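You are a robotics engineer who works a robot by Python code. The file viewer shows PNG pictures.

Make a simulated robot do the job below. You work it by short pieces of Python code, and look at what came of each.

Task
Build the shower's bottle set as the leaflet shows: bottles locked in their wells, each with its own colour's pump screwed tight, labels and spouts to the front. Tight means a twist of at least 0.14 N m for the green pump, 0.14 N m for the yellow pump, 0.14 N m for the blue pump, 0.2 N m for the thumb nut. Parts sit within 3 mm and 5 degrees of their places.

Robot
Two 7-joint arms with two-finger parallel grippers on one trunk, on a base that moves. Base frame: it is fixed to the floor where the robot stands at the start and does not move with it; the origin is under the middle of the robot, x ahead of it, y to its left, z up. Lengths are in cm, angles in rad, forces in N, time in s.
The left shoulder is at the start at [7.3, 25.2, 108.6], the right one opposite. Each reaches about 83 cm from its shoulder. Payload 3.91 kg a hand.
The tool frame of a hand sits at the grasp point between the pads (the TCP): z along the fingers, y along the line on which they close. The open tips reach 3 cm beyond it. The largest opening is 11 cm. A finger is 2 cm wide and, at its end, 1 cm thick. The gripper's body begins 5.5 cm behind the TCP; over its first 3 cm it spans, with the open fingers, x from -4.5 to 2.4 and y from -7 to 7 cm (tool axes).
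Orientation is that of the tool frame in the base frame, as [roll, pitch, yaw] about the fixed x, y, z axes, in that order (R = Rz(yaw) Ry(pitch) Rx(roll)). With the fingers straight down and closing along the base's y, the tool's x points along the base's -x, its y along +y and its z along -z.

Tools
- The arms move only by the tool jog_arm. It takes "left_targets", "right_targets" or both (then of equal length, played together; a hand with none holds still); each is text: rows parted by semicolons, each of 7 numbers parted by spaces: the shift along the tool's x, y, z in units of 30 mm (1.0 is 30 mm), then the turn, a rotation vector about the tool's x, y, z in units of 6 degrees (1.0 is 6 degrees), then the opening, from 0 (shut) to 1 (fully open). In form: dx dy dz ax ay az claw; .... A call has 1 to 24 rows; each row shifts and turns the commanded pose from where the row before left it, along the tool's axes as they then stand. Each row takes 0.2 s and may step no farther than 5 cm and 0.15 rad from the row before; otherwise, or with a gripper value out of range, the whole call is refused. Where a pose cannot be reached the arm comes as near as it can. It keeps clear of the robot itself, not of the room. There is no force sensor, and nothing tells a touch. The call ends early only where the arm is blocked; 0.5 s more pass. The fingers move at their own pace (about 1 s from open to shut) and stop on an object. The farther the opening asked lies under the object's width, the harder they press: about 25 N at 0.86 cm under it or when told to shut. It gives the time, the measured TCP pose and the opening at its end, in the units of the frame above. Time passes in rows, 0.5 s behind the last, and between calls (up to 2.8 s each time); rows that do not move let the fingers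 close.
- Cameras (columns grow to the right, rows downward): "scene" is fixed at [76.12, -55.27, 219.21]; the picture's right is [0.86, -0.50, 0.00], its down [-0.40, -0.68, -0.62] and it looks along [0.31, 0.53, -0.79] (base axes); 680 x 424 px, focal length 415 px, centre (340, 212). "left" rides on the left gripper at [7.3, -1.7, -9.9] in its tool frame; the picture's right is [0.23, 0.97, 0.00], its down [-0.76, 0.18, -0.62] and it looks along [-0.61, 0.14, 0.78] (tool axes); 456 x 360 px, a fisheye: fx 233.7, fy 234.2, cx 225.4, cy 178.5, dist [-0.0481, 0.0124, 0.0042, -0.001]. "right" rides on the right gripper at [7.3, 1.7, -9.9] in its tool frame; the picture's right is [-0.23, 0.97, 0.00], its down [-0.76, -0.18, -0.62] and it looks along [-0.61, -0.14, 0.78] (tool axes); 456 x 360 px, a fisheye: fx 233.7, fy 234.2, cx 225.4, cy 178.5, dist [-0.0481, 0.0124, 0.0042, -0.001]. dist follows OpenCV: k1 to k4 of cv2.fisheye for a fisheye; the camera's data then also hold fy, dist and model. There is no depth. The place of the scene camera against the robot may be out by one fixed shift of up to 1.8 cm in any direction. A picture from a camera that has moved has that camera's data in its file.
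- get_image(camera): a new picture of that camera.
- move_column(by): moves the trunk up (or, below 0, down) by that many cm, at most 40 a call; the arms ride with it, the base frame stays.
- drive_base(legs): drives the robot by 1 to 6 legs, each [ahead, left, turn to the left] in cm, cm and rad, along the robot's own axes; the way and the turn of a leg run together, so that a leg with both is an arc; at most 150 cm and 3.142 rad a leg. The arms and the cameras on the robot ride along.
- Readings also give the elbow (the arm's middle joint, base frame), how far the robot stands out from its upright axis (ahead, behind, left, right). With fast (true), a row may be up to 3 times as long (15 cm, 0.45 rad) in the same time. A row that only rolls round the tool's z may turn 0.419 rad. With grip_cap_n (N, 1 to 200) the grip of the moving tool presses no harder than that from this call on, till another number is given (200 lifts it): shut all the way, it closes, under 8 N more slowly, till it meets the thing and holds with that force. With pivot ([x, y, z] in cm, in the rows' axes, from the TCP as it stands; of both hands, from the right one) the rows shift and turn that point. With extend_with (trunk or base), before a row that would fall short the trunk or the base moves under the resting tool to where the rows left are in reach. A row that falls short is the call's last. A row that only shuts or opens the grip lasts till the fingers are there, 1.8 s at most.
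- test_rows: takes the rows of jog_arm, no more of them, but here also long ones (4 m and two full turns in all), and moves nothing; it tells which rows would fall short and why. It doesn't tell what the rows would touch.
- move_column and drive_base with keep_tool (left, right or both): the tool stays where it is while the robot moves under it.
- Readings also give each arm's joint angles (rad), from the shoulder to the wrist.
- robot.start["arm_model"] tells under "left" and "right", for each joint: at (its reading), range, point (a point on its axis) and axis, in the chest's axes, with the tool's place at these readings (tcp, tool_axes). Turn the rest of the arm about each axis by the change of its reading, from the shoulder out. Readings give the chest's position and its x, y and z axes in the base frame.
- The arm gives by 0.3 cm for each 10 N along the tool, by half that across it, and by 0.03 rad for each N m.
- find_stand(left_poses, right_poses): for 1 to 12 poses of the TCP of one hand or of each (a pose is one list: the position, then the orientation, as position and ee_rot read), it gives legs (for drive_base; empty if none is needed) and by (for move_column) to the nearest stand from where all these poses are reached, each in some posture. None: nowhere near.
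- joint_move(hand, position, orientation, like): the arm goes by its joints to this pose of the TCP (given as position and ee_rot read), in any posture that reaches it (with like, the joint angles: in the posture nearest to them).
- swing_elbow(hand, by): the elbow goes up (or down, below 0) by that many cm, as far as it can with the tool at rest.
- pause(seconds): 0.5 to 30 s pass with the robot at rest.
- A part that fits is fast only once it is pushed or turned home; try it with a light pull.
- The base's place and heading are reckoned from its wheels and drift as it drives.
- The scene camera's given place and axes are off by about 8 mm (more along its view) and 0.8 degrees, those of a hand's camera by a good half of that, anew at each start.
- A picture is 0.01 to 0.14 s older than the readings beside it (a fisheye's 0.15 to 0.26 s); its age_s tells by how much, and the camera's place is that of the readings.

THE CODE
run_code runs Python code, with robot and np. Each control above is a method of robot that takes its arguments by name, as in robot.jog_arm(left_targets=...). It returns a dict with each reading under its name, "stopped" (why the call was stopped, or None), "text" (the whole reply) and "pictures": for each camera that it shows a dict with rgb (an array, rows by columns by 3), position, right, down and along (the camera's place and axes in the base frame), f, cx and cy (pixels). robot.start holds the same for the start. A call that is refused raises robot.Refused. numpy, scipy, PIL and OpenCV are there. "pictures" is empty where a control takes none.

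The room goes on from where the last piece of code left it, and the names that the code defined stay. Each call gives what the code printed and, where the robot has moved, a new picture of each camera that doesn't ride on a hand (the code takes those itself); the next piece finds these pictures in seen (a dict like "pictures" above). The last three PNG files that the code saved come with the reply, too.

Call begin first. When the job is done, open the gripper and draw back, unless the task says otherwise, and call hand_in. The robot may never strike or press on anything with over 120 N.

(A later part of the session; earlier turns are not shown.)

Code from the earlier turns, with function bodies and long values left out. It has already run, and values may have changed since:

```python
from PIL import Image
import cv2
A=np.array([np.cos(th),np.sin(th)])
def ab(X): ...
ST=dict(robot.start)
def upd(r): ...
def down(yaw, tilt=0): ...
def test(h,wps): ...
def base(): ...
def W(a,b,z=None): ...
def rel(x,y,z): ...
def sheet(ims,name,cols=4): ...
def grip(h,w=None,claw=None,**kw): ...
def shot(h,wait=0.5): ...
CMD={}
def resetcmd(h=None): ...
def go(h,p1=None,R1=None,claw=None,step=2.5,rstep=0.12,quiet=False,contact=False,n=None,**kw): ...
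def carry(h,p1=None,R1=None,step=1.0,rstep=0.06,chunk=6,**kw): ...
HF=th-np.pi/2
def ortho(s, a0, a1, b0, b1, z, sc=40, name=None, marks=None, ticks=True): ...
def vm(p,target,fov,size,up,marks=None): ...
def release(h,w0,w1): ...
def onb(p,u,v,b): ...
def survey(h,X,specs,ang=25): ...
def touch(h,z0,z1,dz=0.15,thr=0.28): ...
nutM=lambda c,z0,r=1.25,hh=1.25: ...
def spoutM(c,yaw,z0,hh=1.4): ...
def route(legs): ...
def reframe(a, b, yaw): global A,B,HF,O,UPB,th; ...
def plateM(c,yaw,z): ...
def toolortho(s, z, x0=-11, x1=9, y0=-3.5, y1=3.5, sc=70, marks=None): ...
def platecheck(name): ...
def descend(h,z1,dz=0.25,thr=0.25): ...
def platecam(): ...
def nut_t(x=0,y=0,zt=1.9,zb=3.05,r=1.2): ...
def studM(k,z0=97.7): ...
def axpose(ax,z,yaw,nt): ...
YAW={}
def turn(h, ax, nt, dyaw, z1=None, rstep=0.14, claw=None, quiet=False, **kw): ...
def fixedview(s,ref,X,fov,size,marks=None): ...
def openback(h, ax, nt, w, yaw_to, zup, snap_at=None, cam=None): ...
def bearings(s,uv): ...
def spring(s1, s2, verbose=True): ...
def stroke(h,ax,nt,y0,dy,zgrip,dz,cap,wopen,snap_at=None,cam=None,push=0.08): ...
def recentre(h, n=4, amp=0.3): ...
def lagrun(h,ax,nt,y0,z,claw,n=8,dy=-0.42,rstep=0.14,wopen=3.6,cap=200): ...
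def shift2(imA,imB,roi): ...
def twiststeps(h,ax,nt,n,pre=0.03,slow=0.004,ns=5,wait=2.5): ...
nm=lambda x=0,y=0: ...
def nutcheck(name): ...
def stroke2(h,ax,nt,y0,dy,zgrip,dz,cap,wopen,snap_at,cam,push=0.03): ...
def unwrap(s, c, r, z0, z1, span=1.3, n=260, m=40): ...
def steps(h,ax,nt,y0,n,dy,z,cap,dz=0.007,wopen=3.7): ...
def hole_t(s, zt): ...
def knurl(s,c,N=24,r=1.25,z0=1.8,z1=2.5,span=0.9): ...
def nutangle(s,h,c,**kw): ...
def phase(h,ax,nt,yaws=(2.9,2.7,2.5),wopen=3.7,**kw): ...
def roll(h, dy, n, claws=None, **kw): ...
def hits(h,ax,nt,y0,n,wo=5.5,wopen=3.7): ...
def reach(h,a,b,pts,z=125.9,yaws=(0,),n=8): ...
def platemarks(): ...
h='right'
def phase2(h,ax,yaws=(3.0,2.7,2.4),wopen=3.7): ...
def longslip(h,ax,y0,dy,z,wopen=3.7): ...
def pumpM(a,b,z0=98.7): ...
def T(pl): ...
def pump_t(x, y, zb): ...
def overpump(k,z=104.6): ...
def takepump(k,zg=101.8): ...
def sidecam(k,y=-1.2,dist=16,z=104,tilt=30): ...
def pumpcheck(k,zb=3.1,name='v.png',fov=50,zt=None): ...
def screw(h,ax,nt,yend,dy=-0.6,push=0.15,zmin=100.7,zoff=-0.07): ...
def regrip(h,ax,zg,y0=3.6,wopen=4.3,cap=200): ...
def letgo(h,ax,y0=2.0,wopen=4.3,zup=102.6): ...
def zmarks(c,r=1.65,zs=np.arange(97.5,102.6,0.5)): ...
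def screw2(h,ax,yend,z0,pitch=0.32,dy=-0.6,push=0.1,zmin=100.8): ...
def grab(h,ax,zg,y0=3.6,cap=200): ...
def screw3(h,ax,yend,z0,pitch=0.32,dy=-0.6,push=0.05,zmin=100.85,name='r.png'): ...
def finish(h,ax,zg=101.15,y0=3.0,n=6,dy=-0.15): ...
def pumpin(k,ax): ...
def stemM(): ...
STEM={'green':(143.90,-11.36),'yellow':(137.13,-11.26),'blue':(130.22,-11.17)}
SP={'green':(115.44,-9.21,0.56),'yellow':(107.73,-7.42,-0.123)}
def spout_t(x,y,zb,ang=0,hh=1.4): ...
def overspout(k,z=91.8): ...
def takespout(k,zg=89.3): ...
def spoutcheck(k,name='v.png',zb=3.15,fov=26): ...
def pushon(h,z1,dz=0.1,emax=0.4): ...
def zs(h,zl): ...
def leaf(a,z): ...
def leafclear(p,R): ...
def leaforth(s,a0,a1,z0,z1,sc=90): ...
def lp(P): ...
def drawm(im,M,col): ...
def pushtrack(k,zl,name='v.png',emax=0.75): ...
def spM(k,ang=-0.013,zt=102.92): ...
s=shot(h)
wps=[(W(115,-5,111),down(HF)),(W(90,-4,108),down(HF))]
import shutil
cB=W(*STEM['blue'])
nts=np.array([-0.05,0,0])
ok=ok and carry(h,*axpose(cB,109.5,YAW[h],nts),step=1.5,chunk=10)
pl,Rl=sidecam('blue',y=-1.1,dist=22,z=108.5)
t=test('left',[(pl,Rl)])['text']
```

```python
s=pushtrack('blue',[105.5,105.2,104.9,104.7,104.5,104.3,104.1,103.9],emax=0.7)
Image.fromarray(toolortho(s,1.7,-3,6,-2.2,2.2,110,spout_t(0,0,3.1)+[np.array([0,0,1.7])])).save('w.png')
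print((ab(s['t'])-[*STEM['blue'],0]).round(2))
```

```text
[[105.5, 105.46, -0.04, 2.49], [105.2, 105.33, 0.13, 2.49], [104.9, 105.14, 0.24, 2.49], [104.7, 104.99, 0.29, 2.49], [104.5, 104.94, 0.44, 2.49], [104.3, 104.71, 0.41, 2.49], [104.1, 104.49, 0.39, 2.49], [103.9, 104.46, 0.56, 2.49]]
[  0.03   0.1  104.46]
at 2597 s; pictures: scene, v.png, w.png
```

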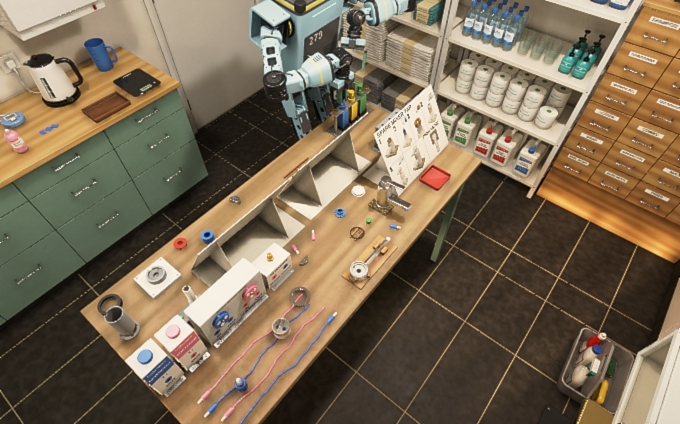

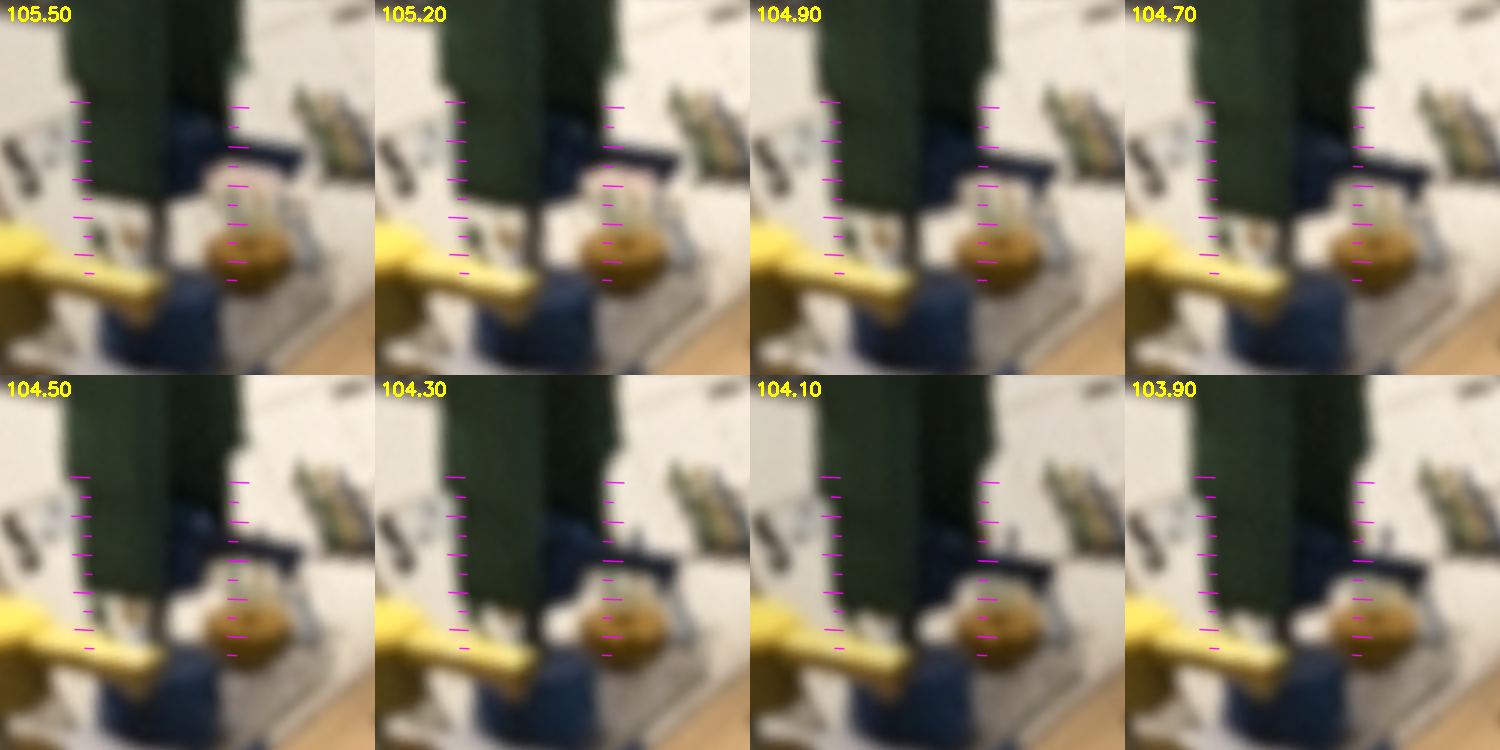

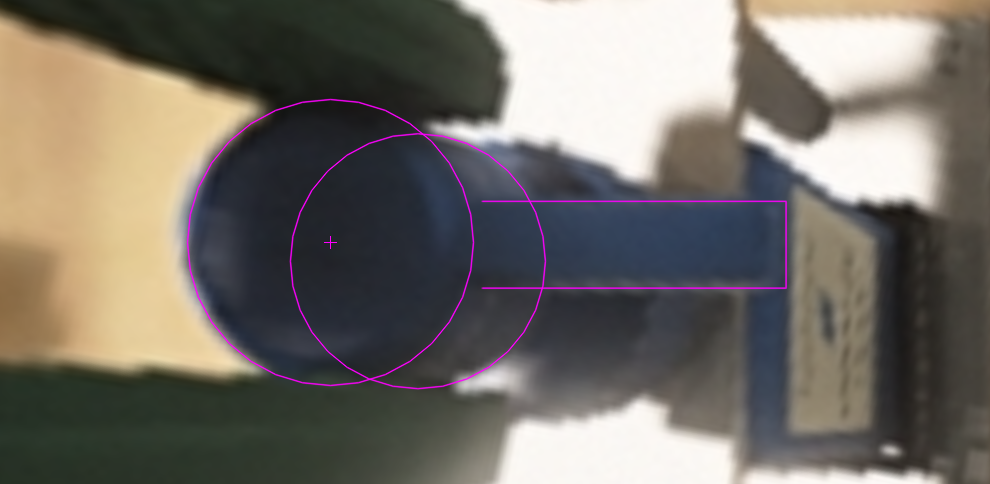

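```python
s=pushtrack('blue',[103.75,103.6,104.1,104.45,104.72,104.0,104.47],emax=1.0)
release(h,2.5,4.2); go(h,CMD[h][0]+[0,0,6.5],step=1.0,contact=True); resetcmd(h)
pl,Rl=rel(33,27,122),down(base()[2]-0.3); go('left',CMD['left'][0]+[0,0,6]+8*np.r_[A,0]); go('left',pl,Rl)
grip(h,claw=1)
X=W(137.1,-10,102.5)
S6=survey(h,X,[(HF+0.0,0.0,24),(HF+3.0,0.0,24)],ang=18)
MM=spM('yellow')+spM('green')+spM('blue')
sheet([ortho(s,123,151,-15,-5,102.9,48,None,MM) for s in S6],'o.png',1)
```

```text
[[103.75, 104.46, 0.71, 2.49], [103.6, 104.48, 0.88, 2.49], [104.1, 104.46, 0.36, 2.49], [104.45, 104.51, 0.06, 2.49], [104.72, 104.62, -0.1, 2.49], [104.0, 104.43, 0.43, 2.49], [104.47, 104.64, 0.17, 2.49]]
right at [159.56  83.25 111.  ] err [0.06 0.07 0.03] rot [ 0.001  0.    -0.002] w 4.21
!! pose off: ['left hand out of reach, approached as far as the arm can: row 2 (row 2: joint 4 at its end (1 is at the shoulder); short by 0.7 cm and 0.0 rad)']
left at [179.63  98.32 110.94] err [-4.22 -1.28 -3.55] rot [ 0.    -0.001 -0.005] w 11.0
left at [203.73  98.84 122.39] err [-0.04  0.04  0.39] rot [0.007 0.001 0.005] w 11.0
right width 11.0
[[137.1, -9.9, 115.4], [137.1, -10.1, 115.4]]
at 2619 s; pictures: scene, v.png, o.png
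```

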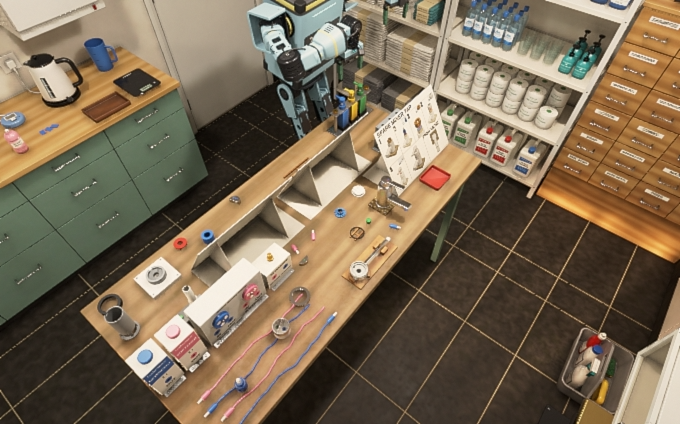

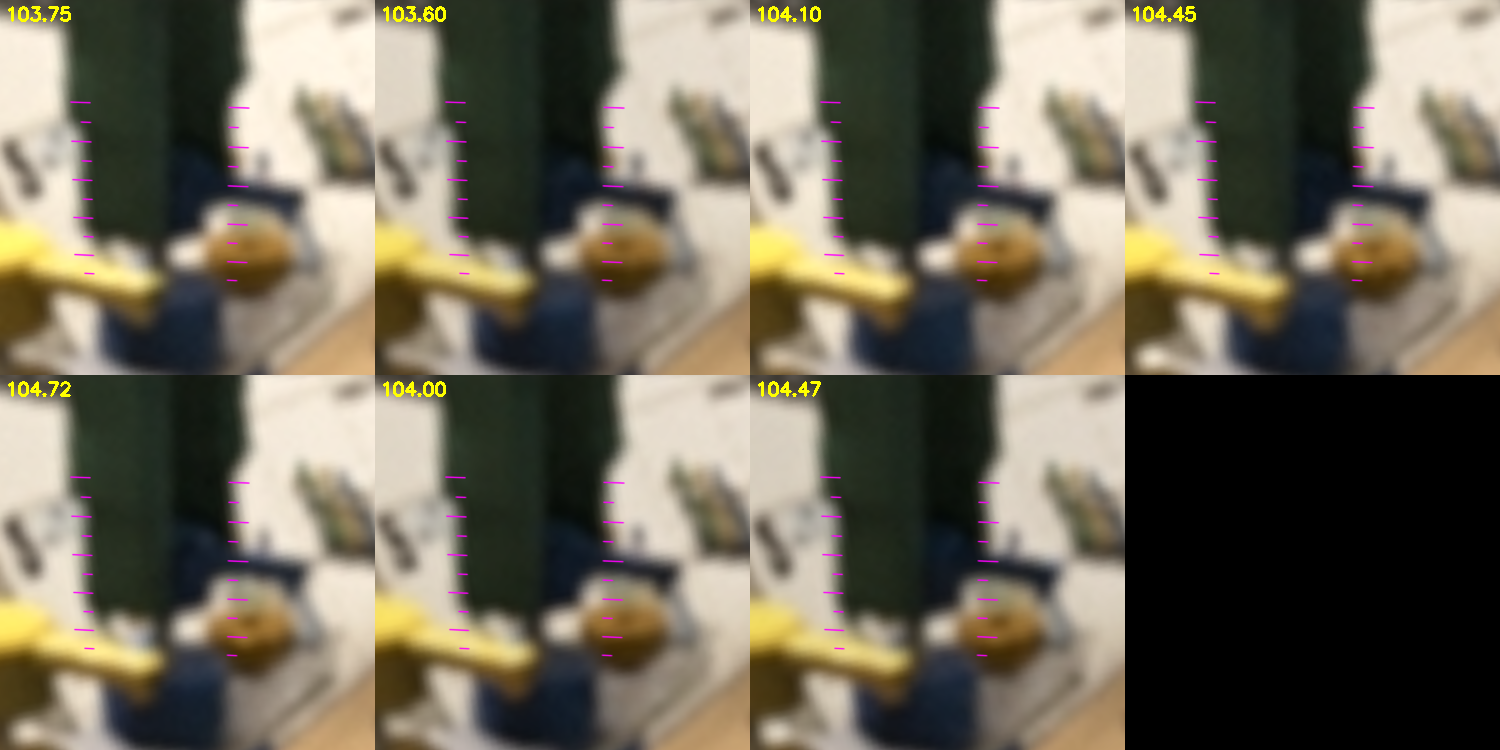

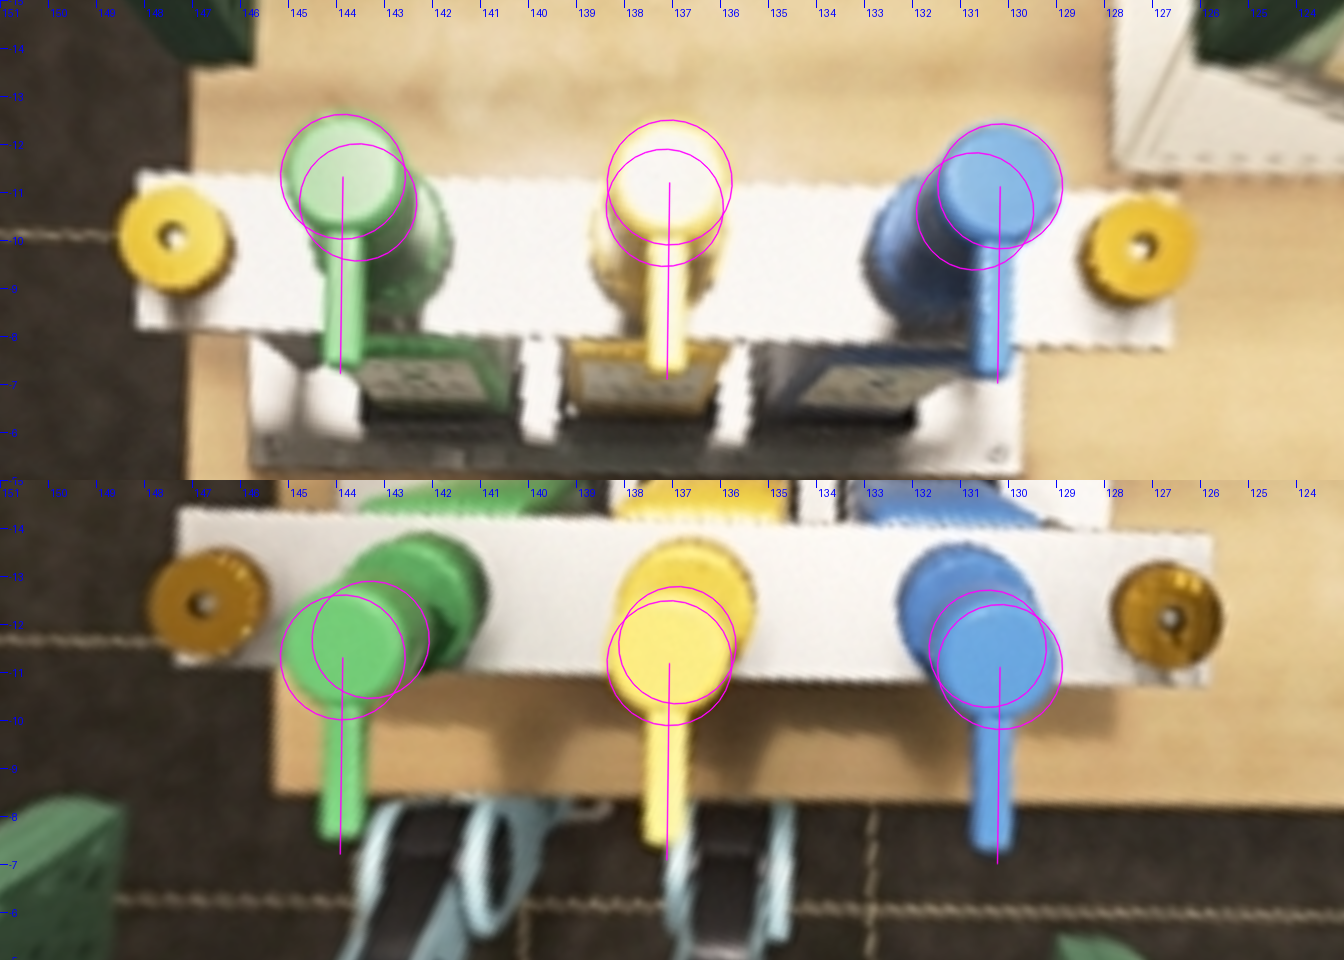

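```python
turn_ok=go(h,CMD[h][0]+[0,0,4],quiet=True); go(h,W(137,-11,119.5),down(HF+1.5),rstep=0.14); go(h,rel(38,-15,120),down(HF+0.3),rstep=0.14)
route([(150,42)])
X=W(137.1,-11.3,96.5)
S7=survey(h,X,[(HF+0.05,0.55,33),(HF+0.6,0.55,33)],ang=30)
if S7: sheet([vm(s,X,58,(1200,750),(0,0,1)) for s in S7],'v.png',1)
```

```text
right at [166.17  84.89 119.32] err [ 0.08 -0.03 -0.18] rot [-0.001  0.002 -0.003] w 11.0
right at [164.52  83.1  119.92] err [ 0.06 -0.08 -0.08] rot [0.003 0.005 0.001] w 11.0
base [150.512  41.3  ] hd -1.566 [42.5, 28.0, 59.4, 50.1]
(11.0, 11.0)
[[136.8, 6.2, 107.6], [127.7, 3.5, 107.6]]
at 2630 s; pictures: scene, v.png
```

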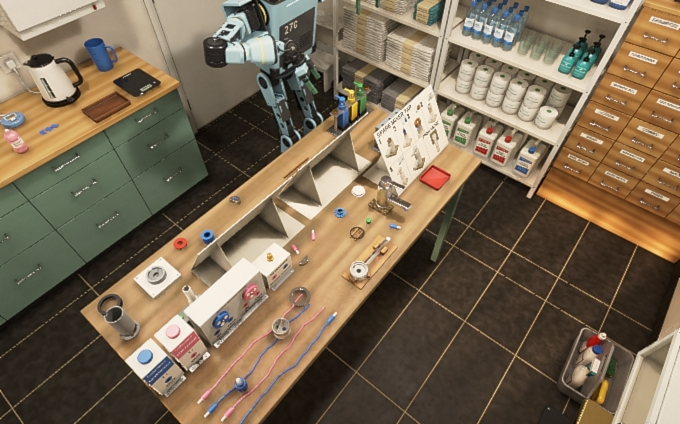

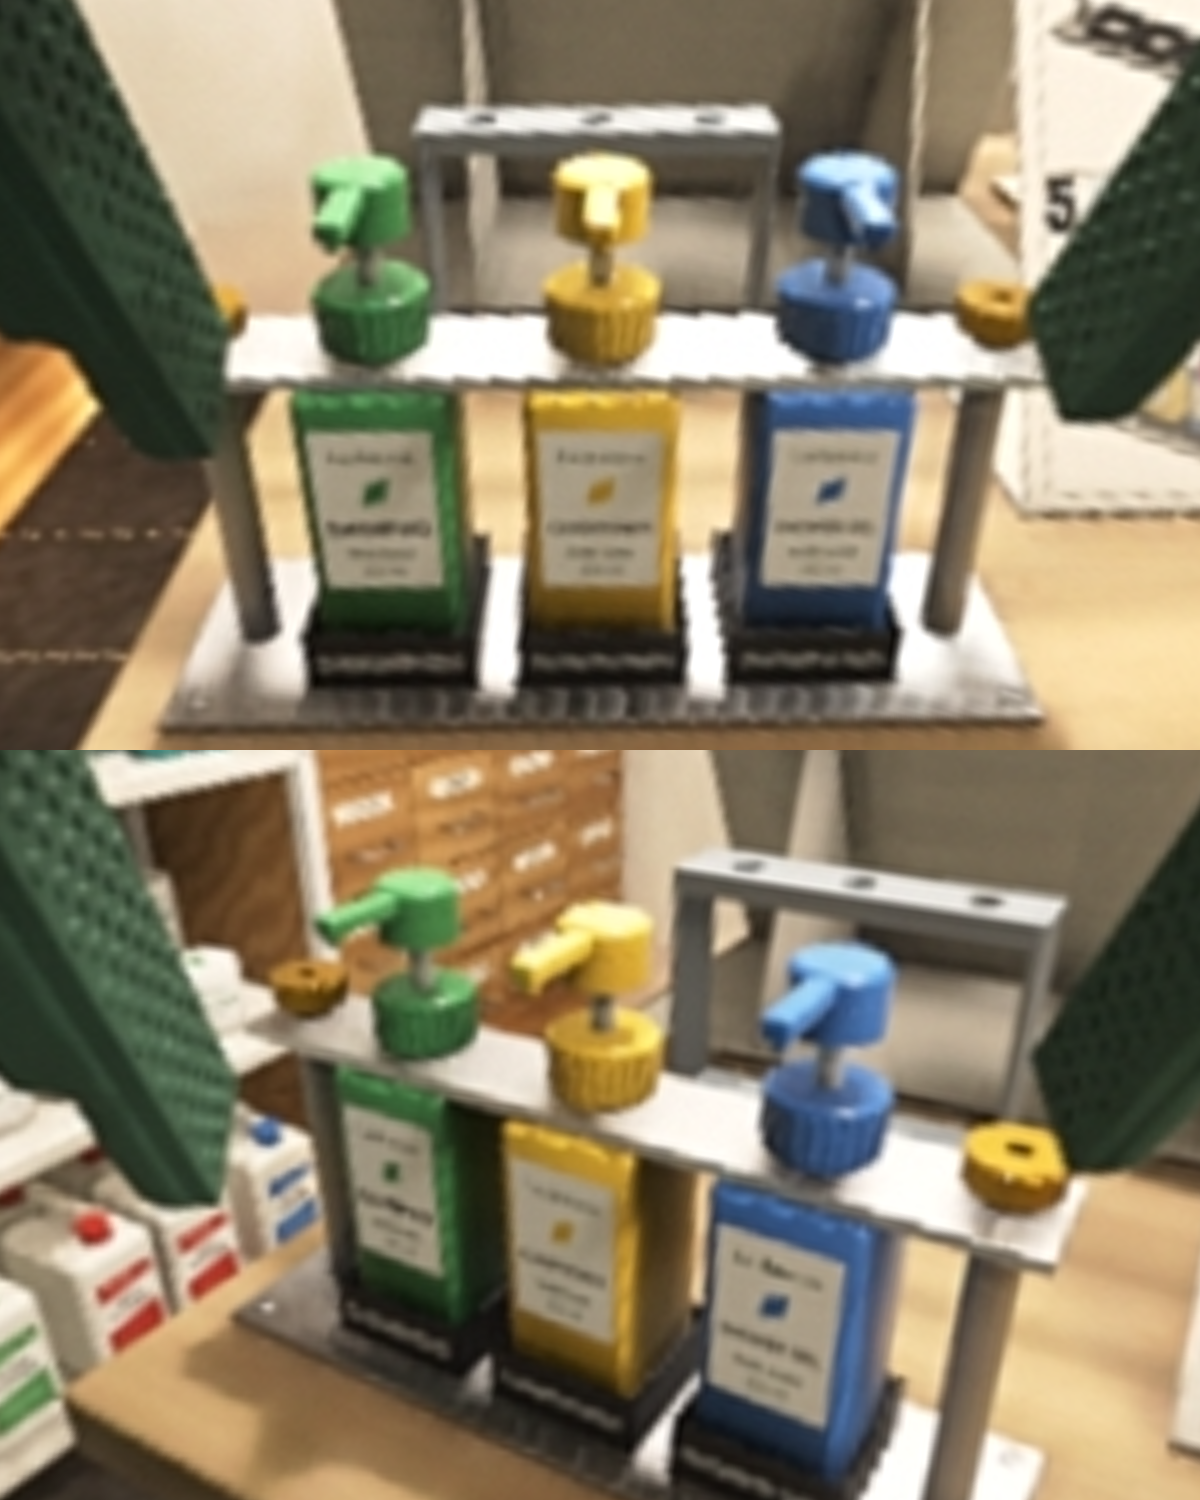

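```python
go(h,CMD[h][0]+[0,0,5]-3*np.r_[A,0],quiet=True); go(h,rel(33,-22,120),down(HF+0.3),rstep=0.14)
upd(robot.pause(seconds=3))
now=robot.get_image(camera='scene')['pictures']['scene']['rgb']; st=robot.start['pictures']['scene']['rgb']
Image.fromarray(np.vstack([cv2.resize(i[40:424,60:520],None,fx=2.2,fy=2.2,interpolation=cv2.INTER_CUBIC) for i in (st,now)])).save('v.png')
print(ab(ST['left_position']),ab(ST['right_position']),ST['left_grip_width'],ST['right_grip_width'])
```

```text
right at [153.25 101.5  119.85] err [ 0.04  0.06 -0.15] rot [-0.003 -0.     0.004] w 11.0
[177.057   9.313 122.25 ] [128.731   8.251 119.85 ] 11.0 11.0
at 2636 s; pictures: scene, v.png
```

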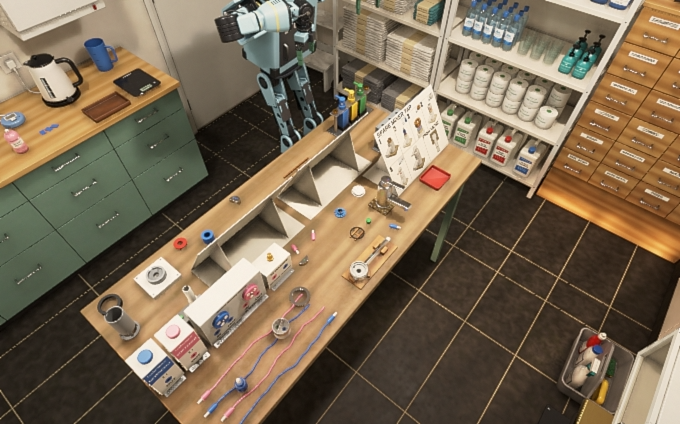

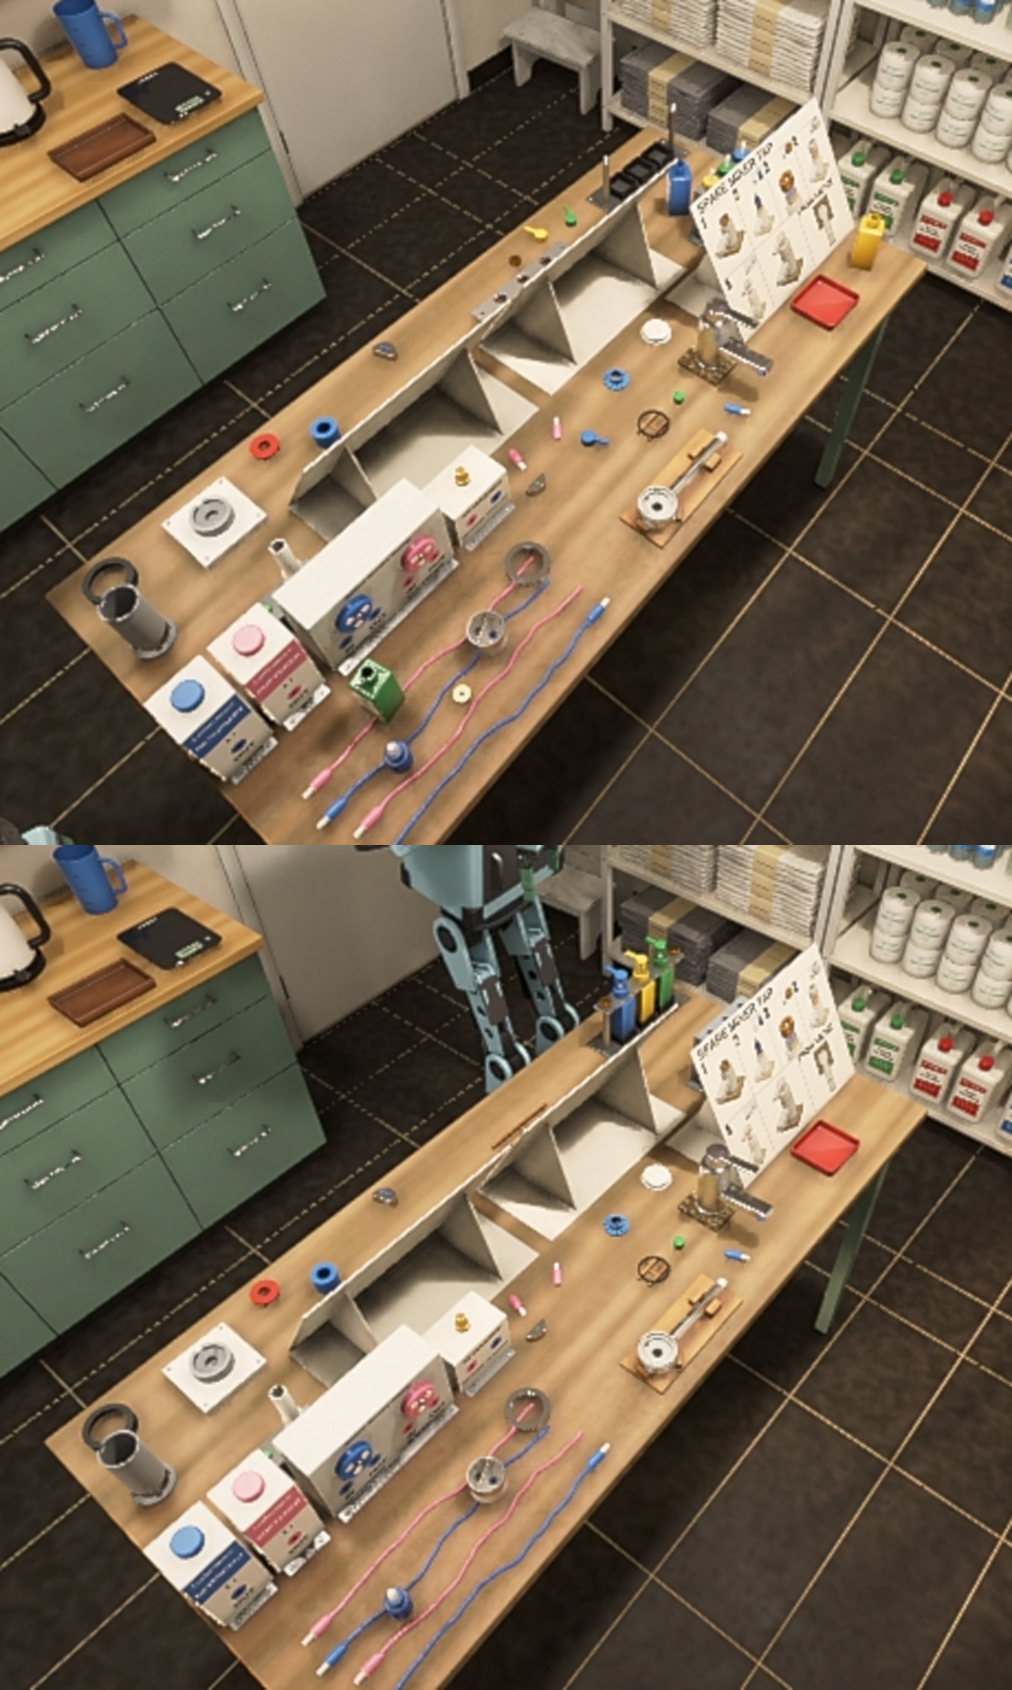

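Request:
hand_in()

```text
Handed in.
```

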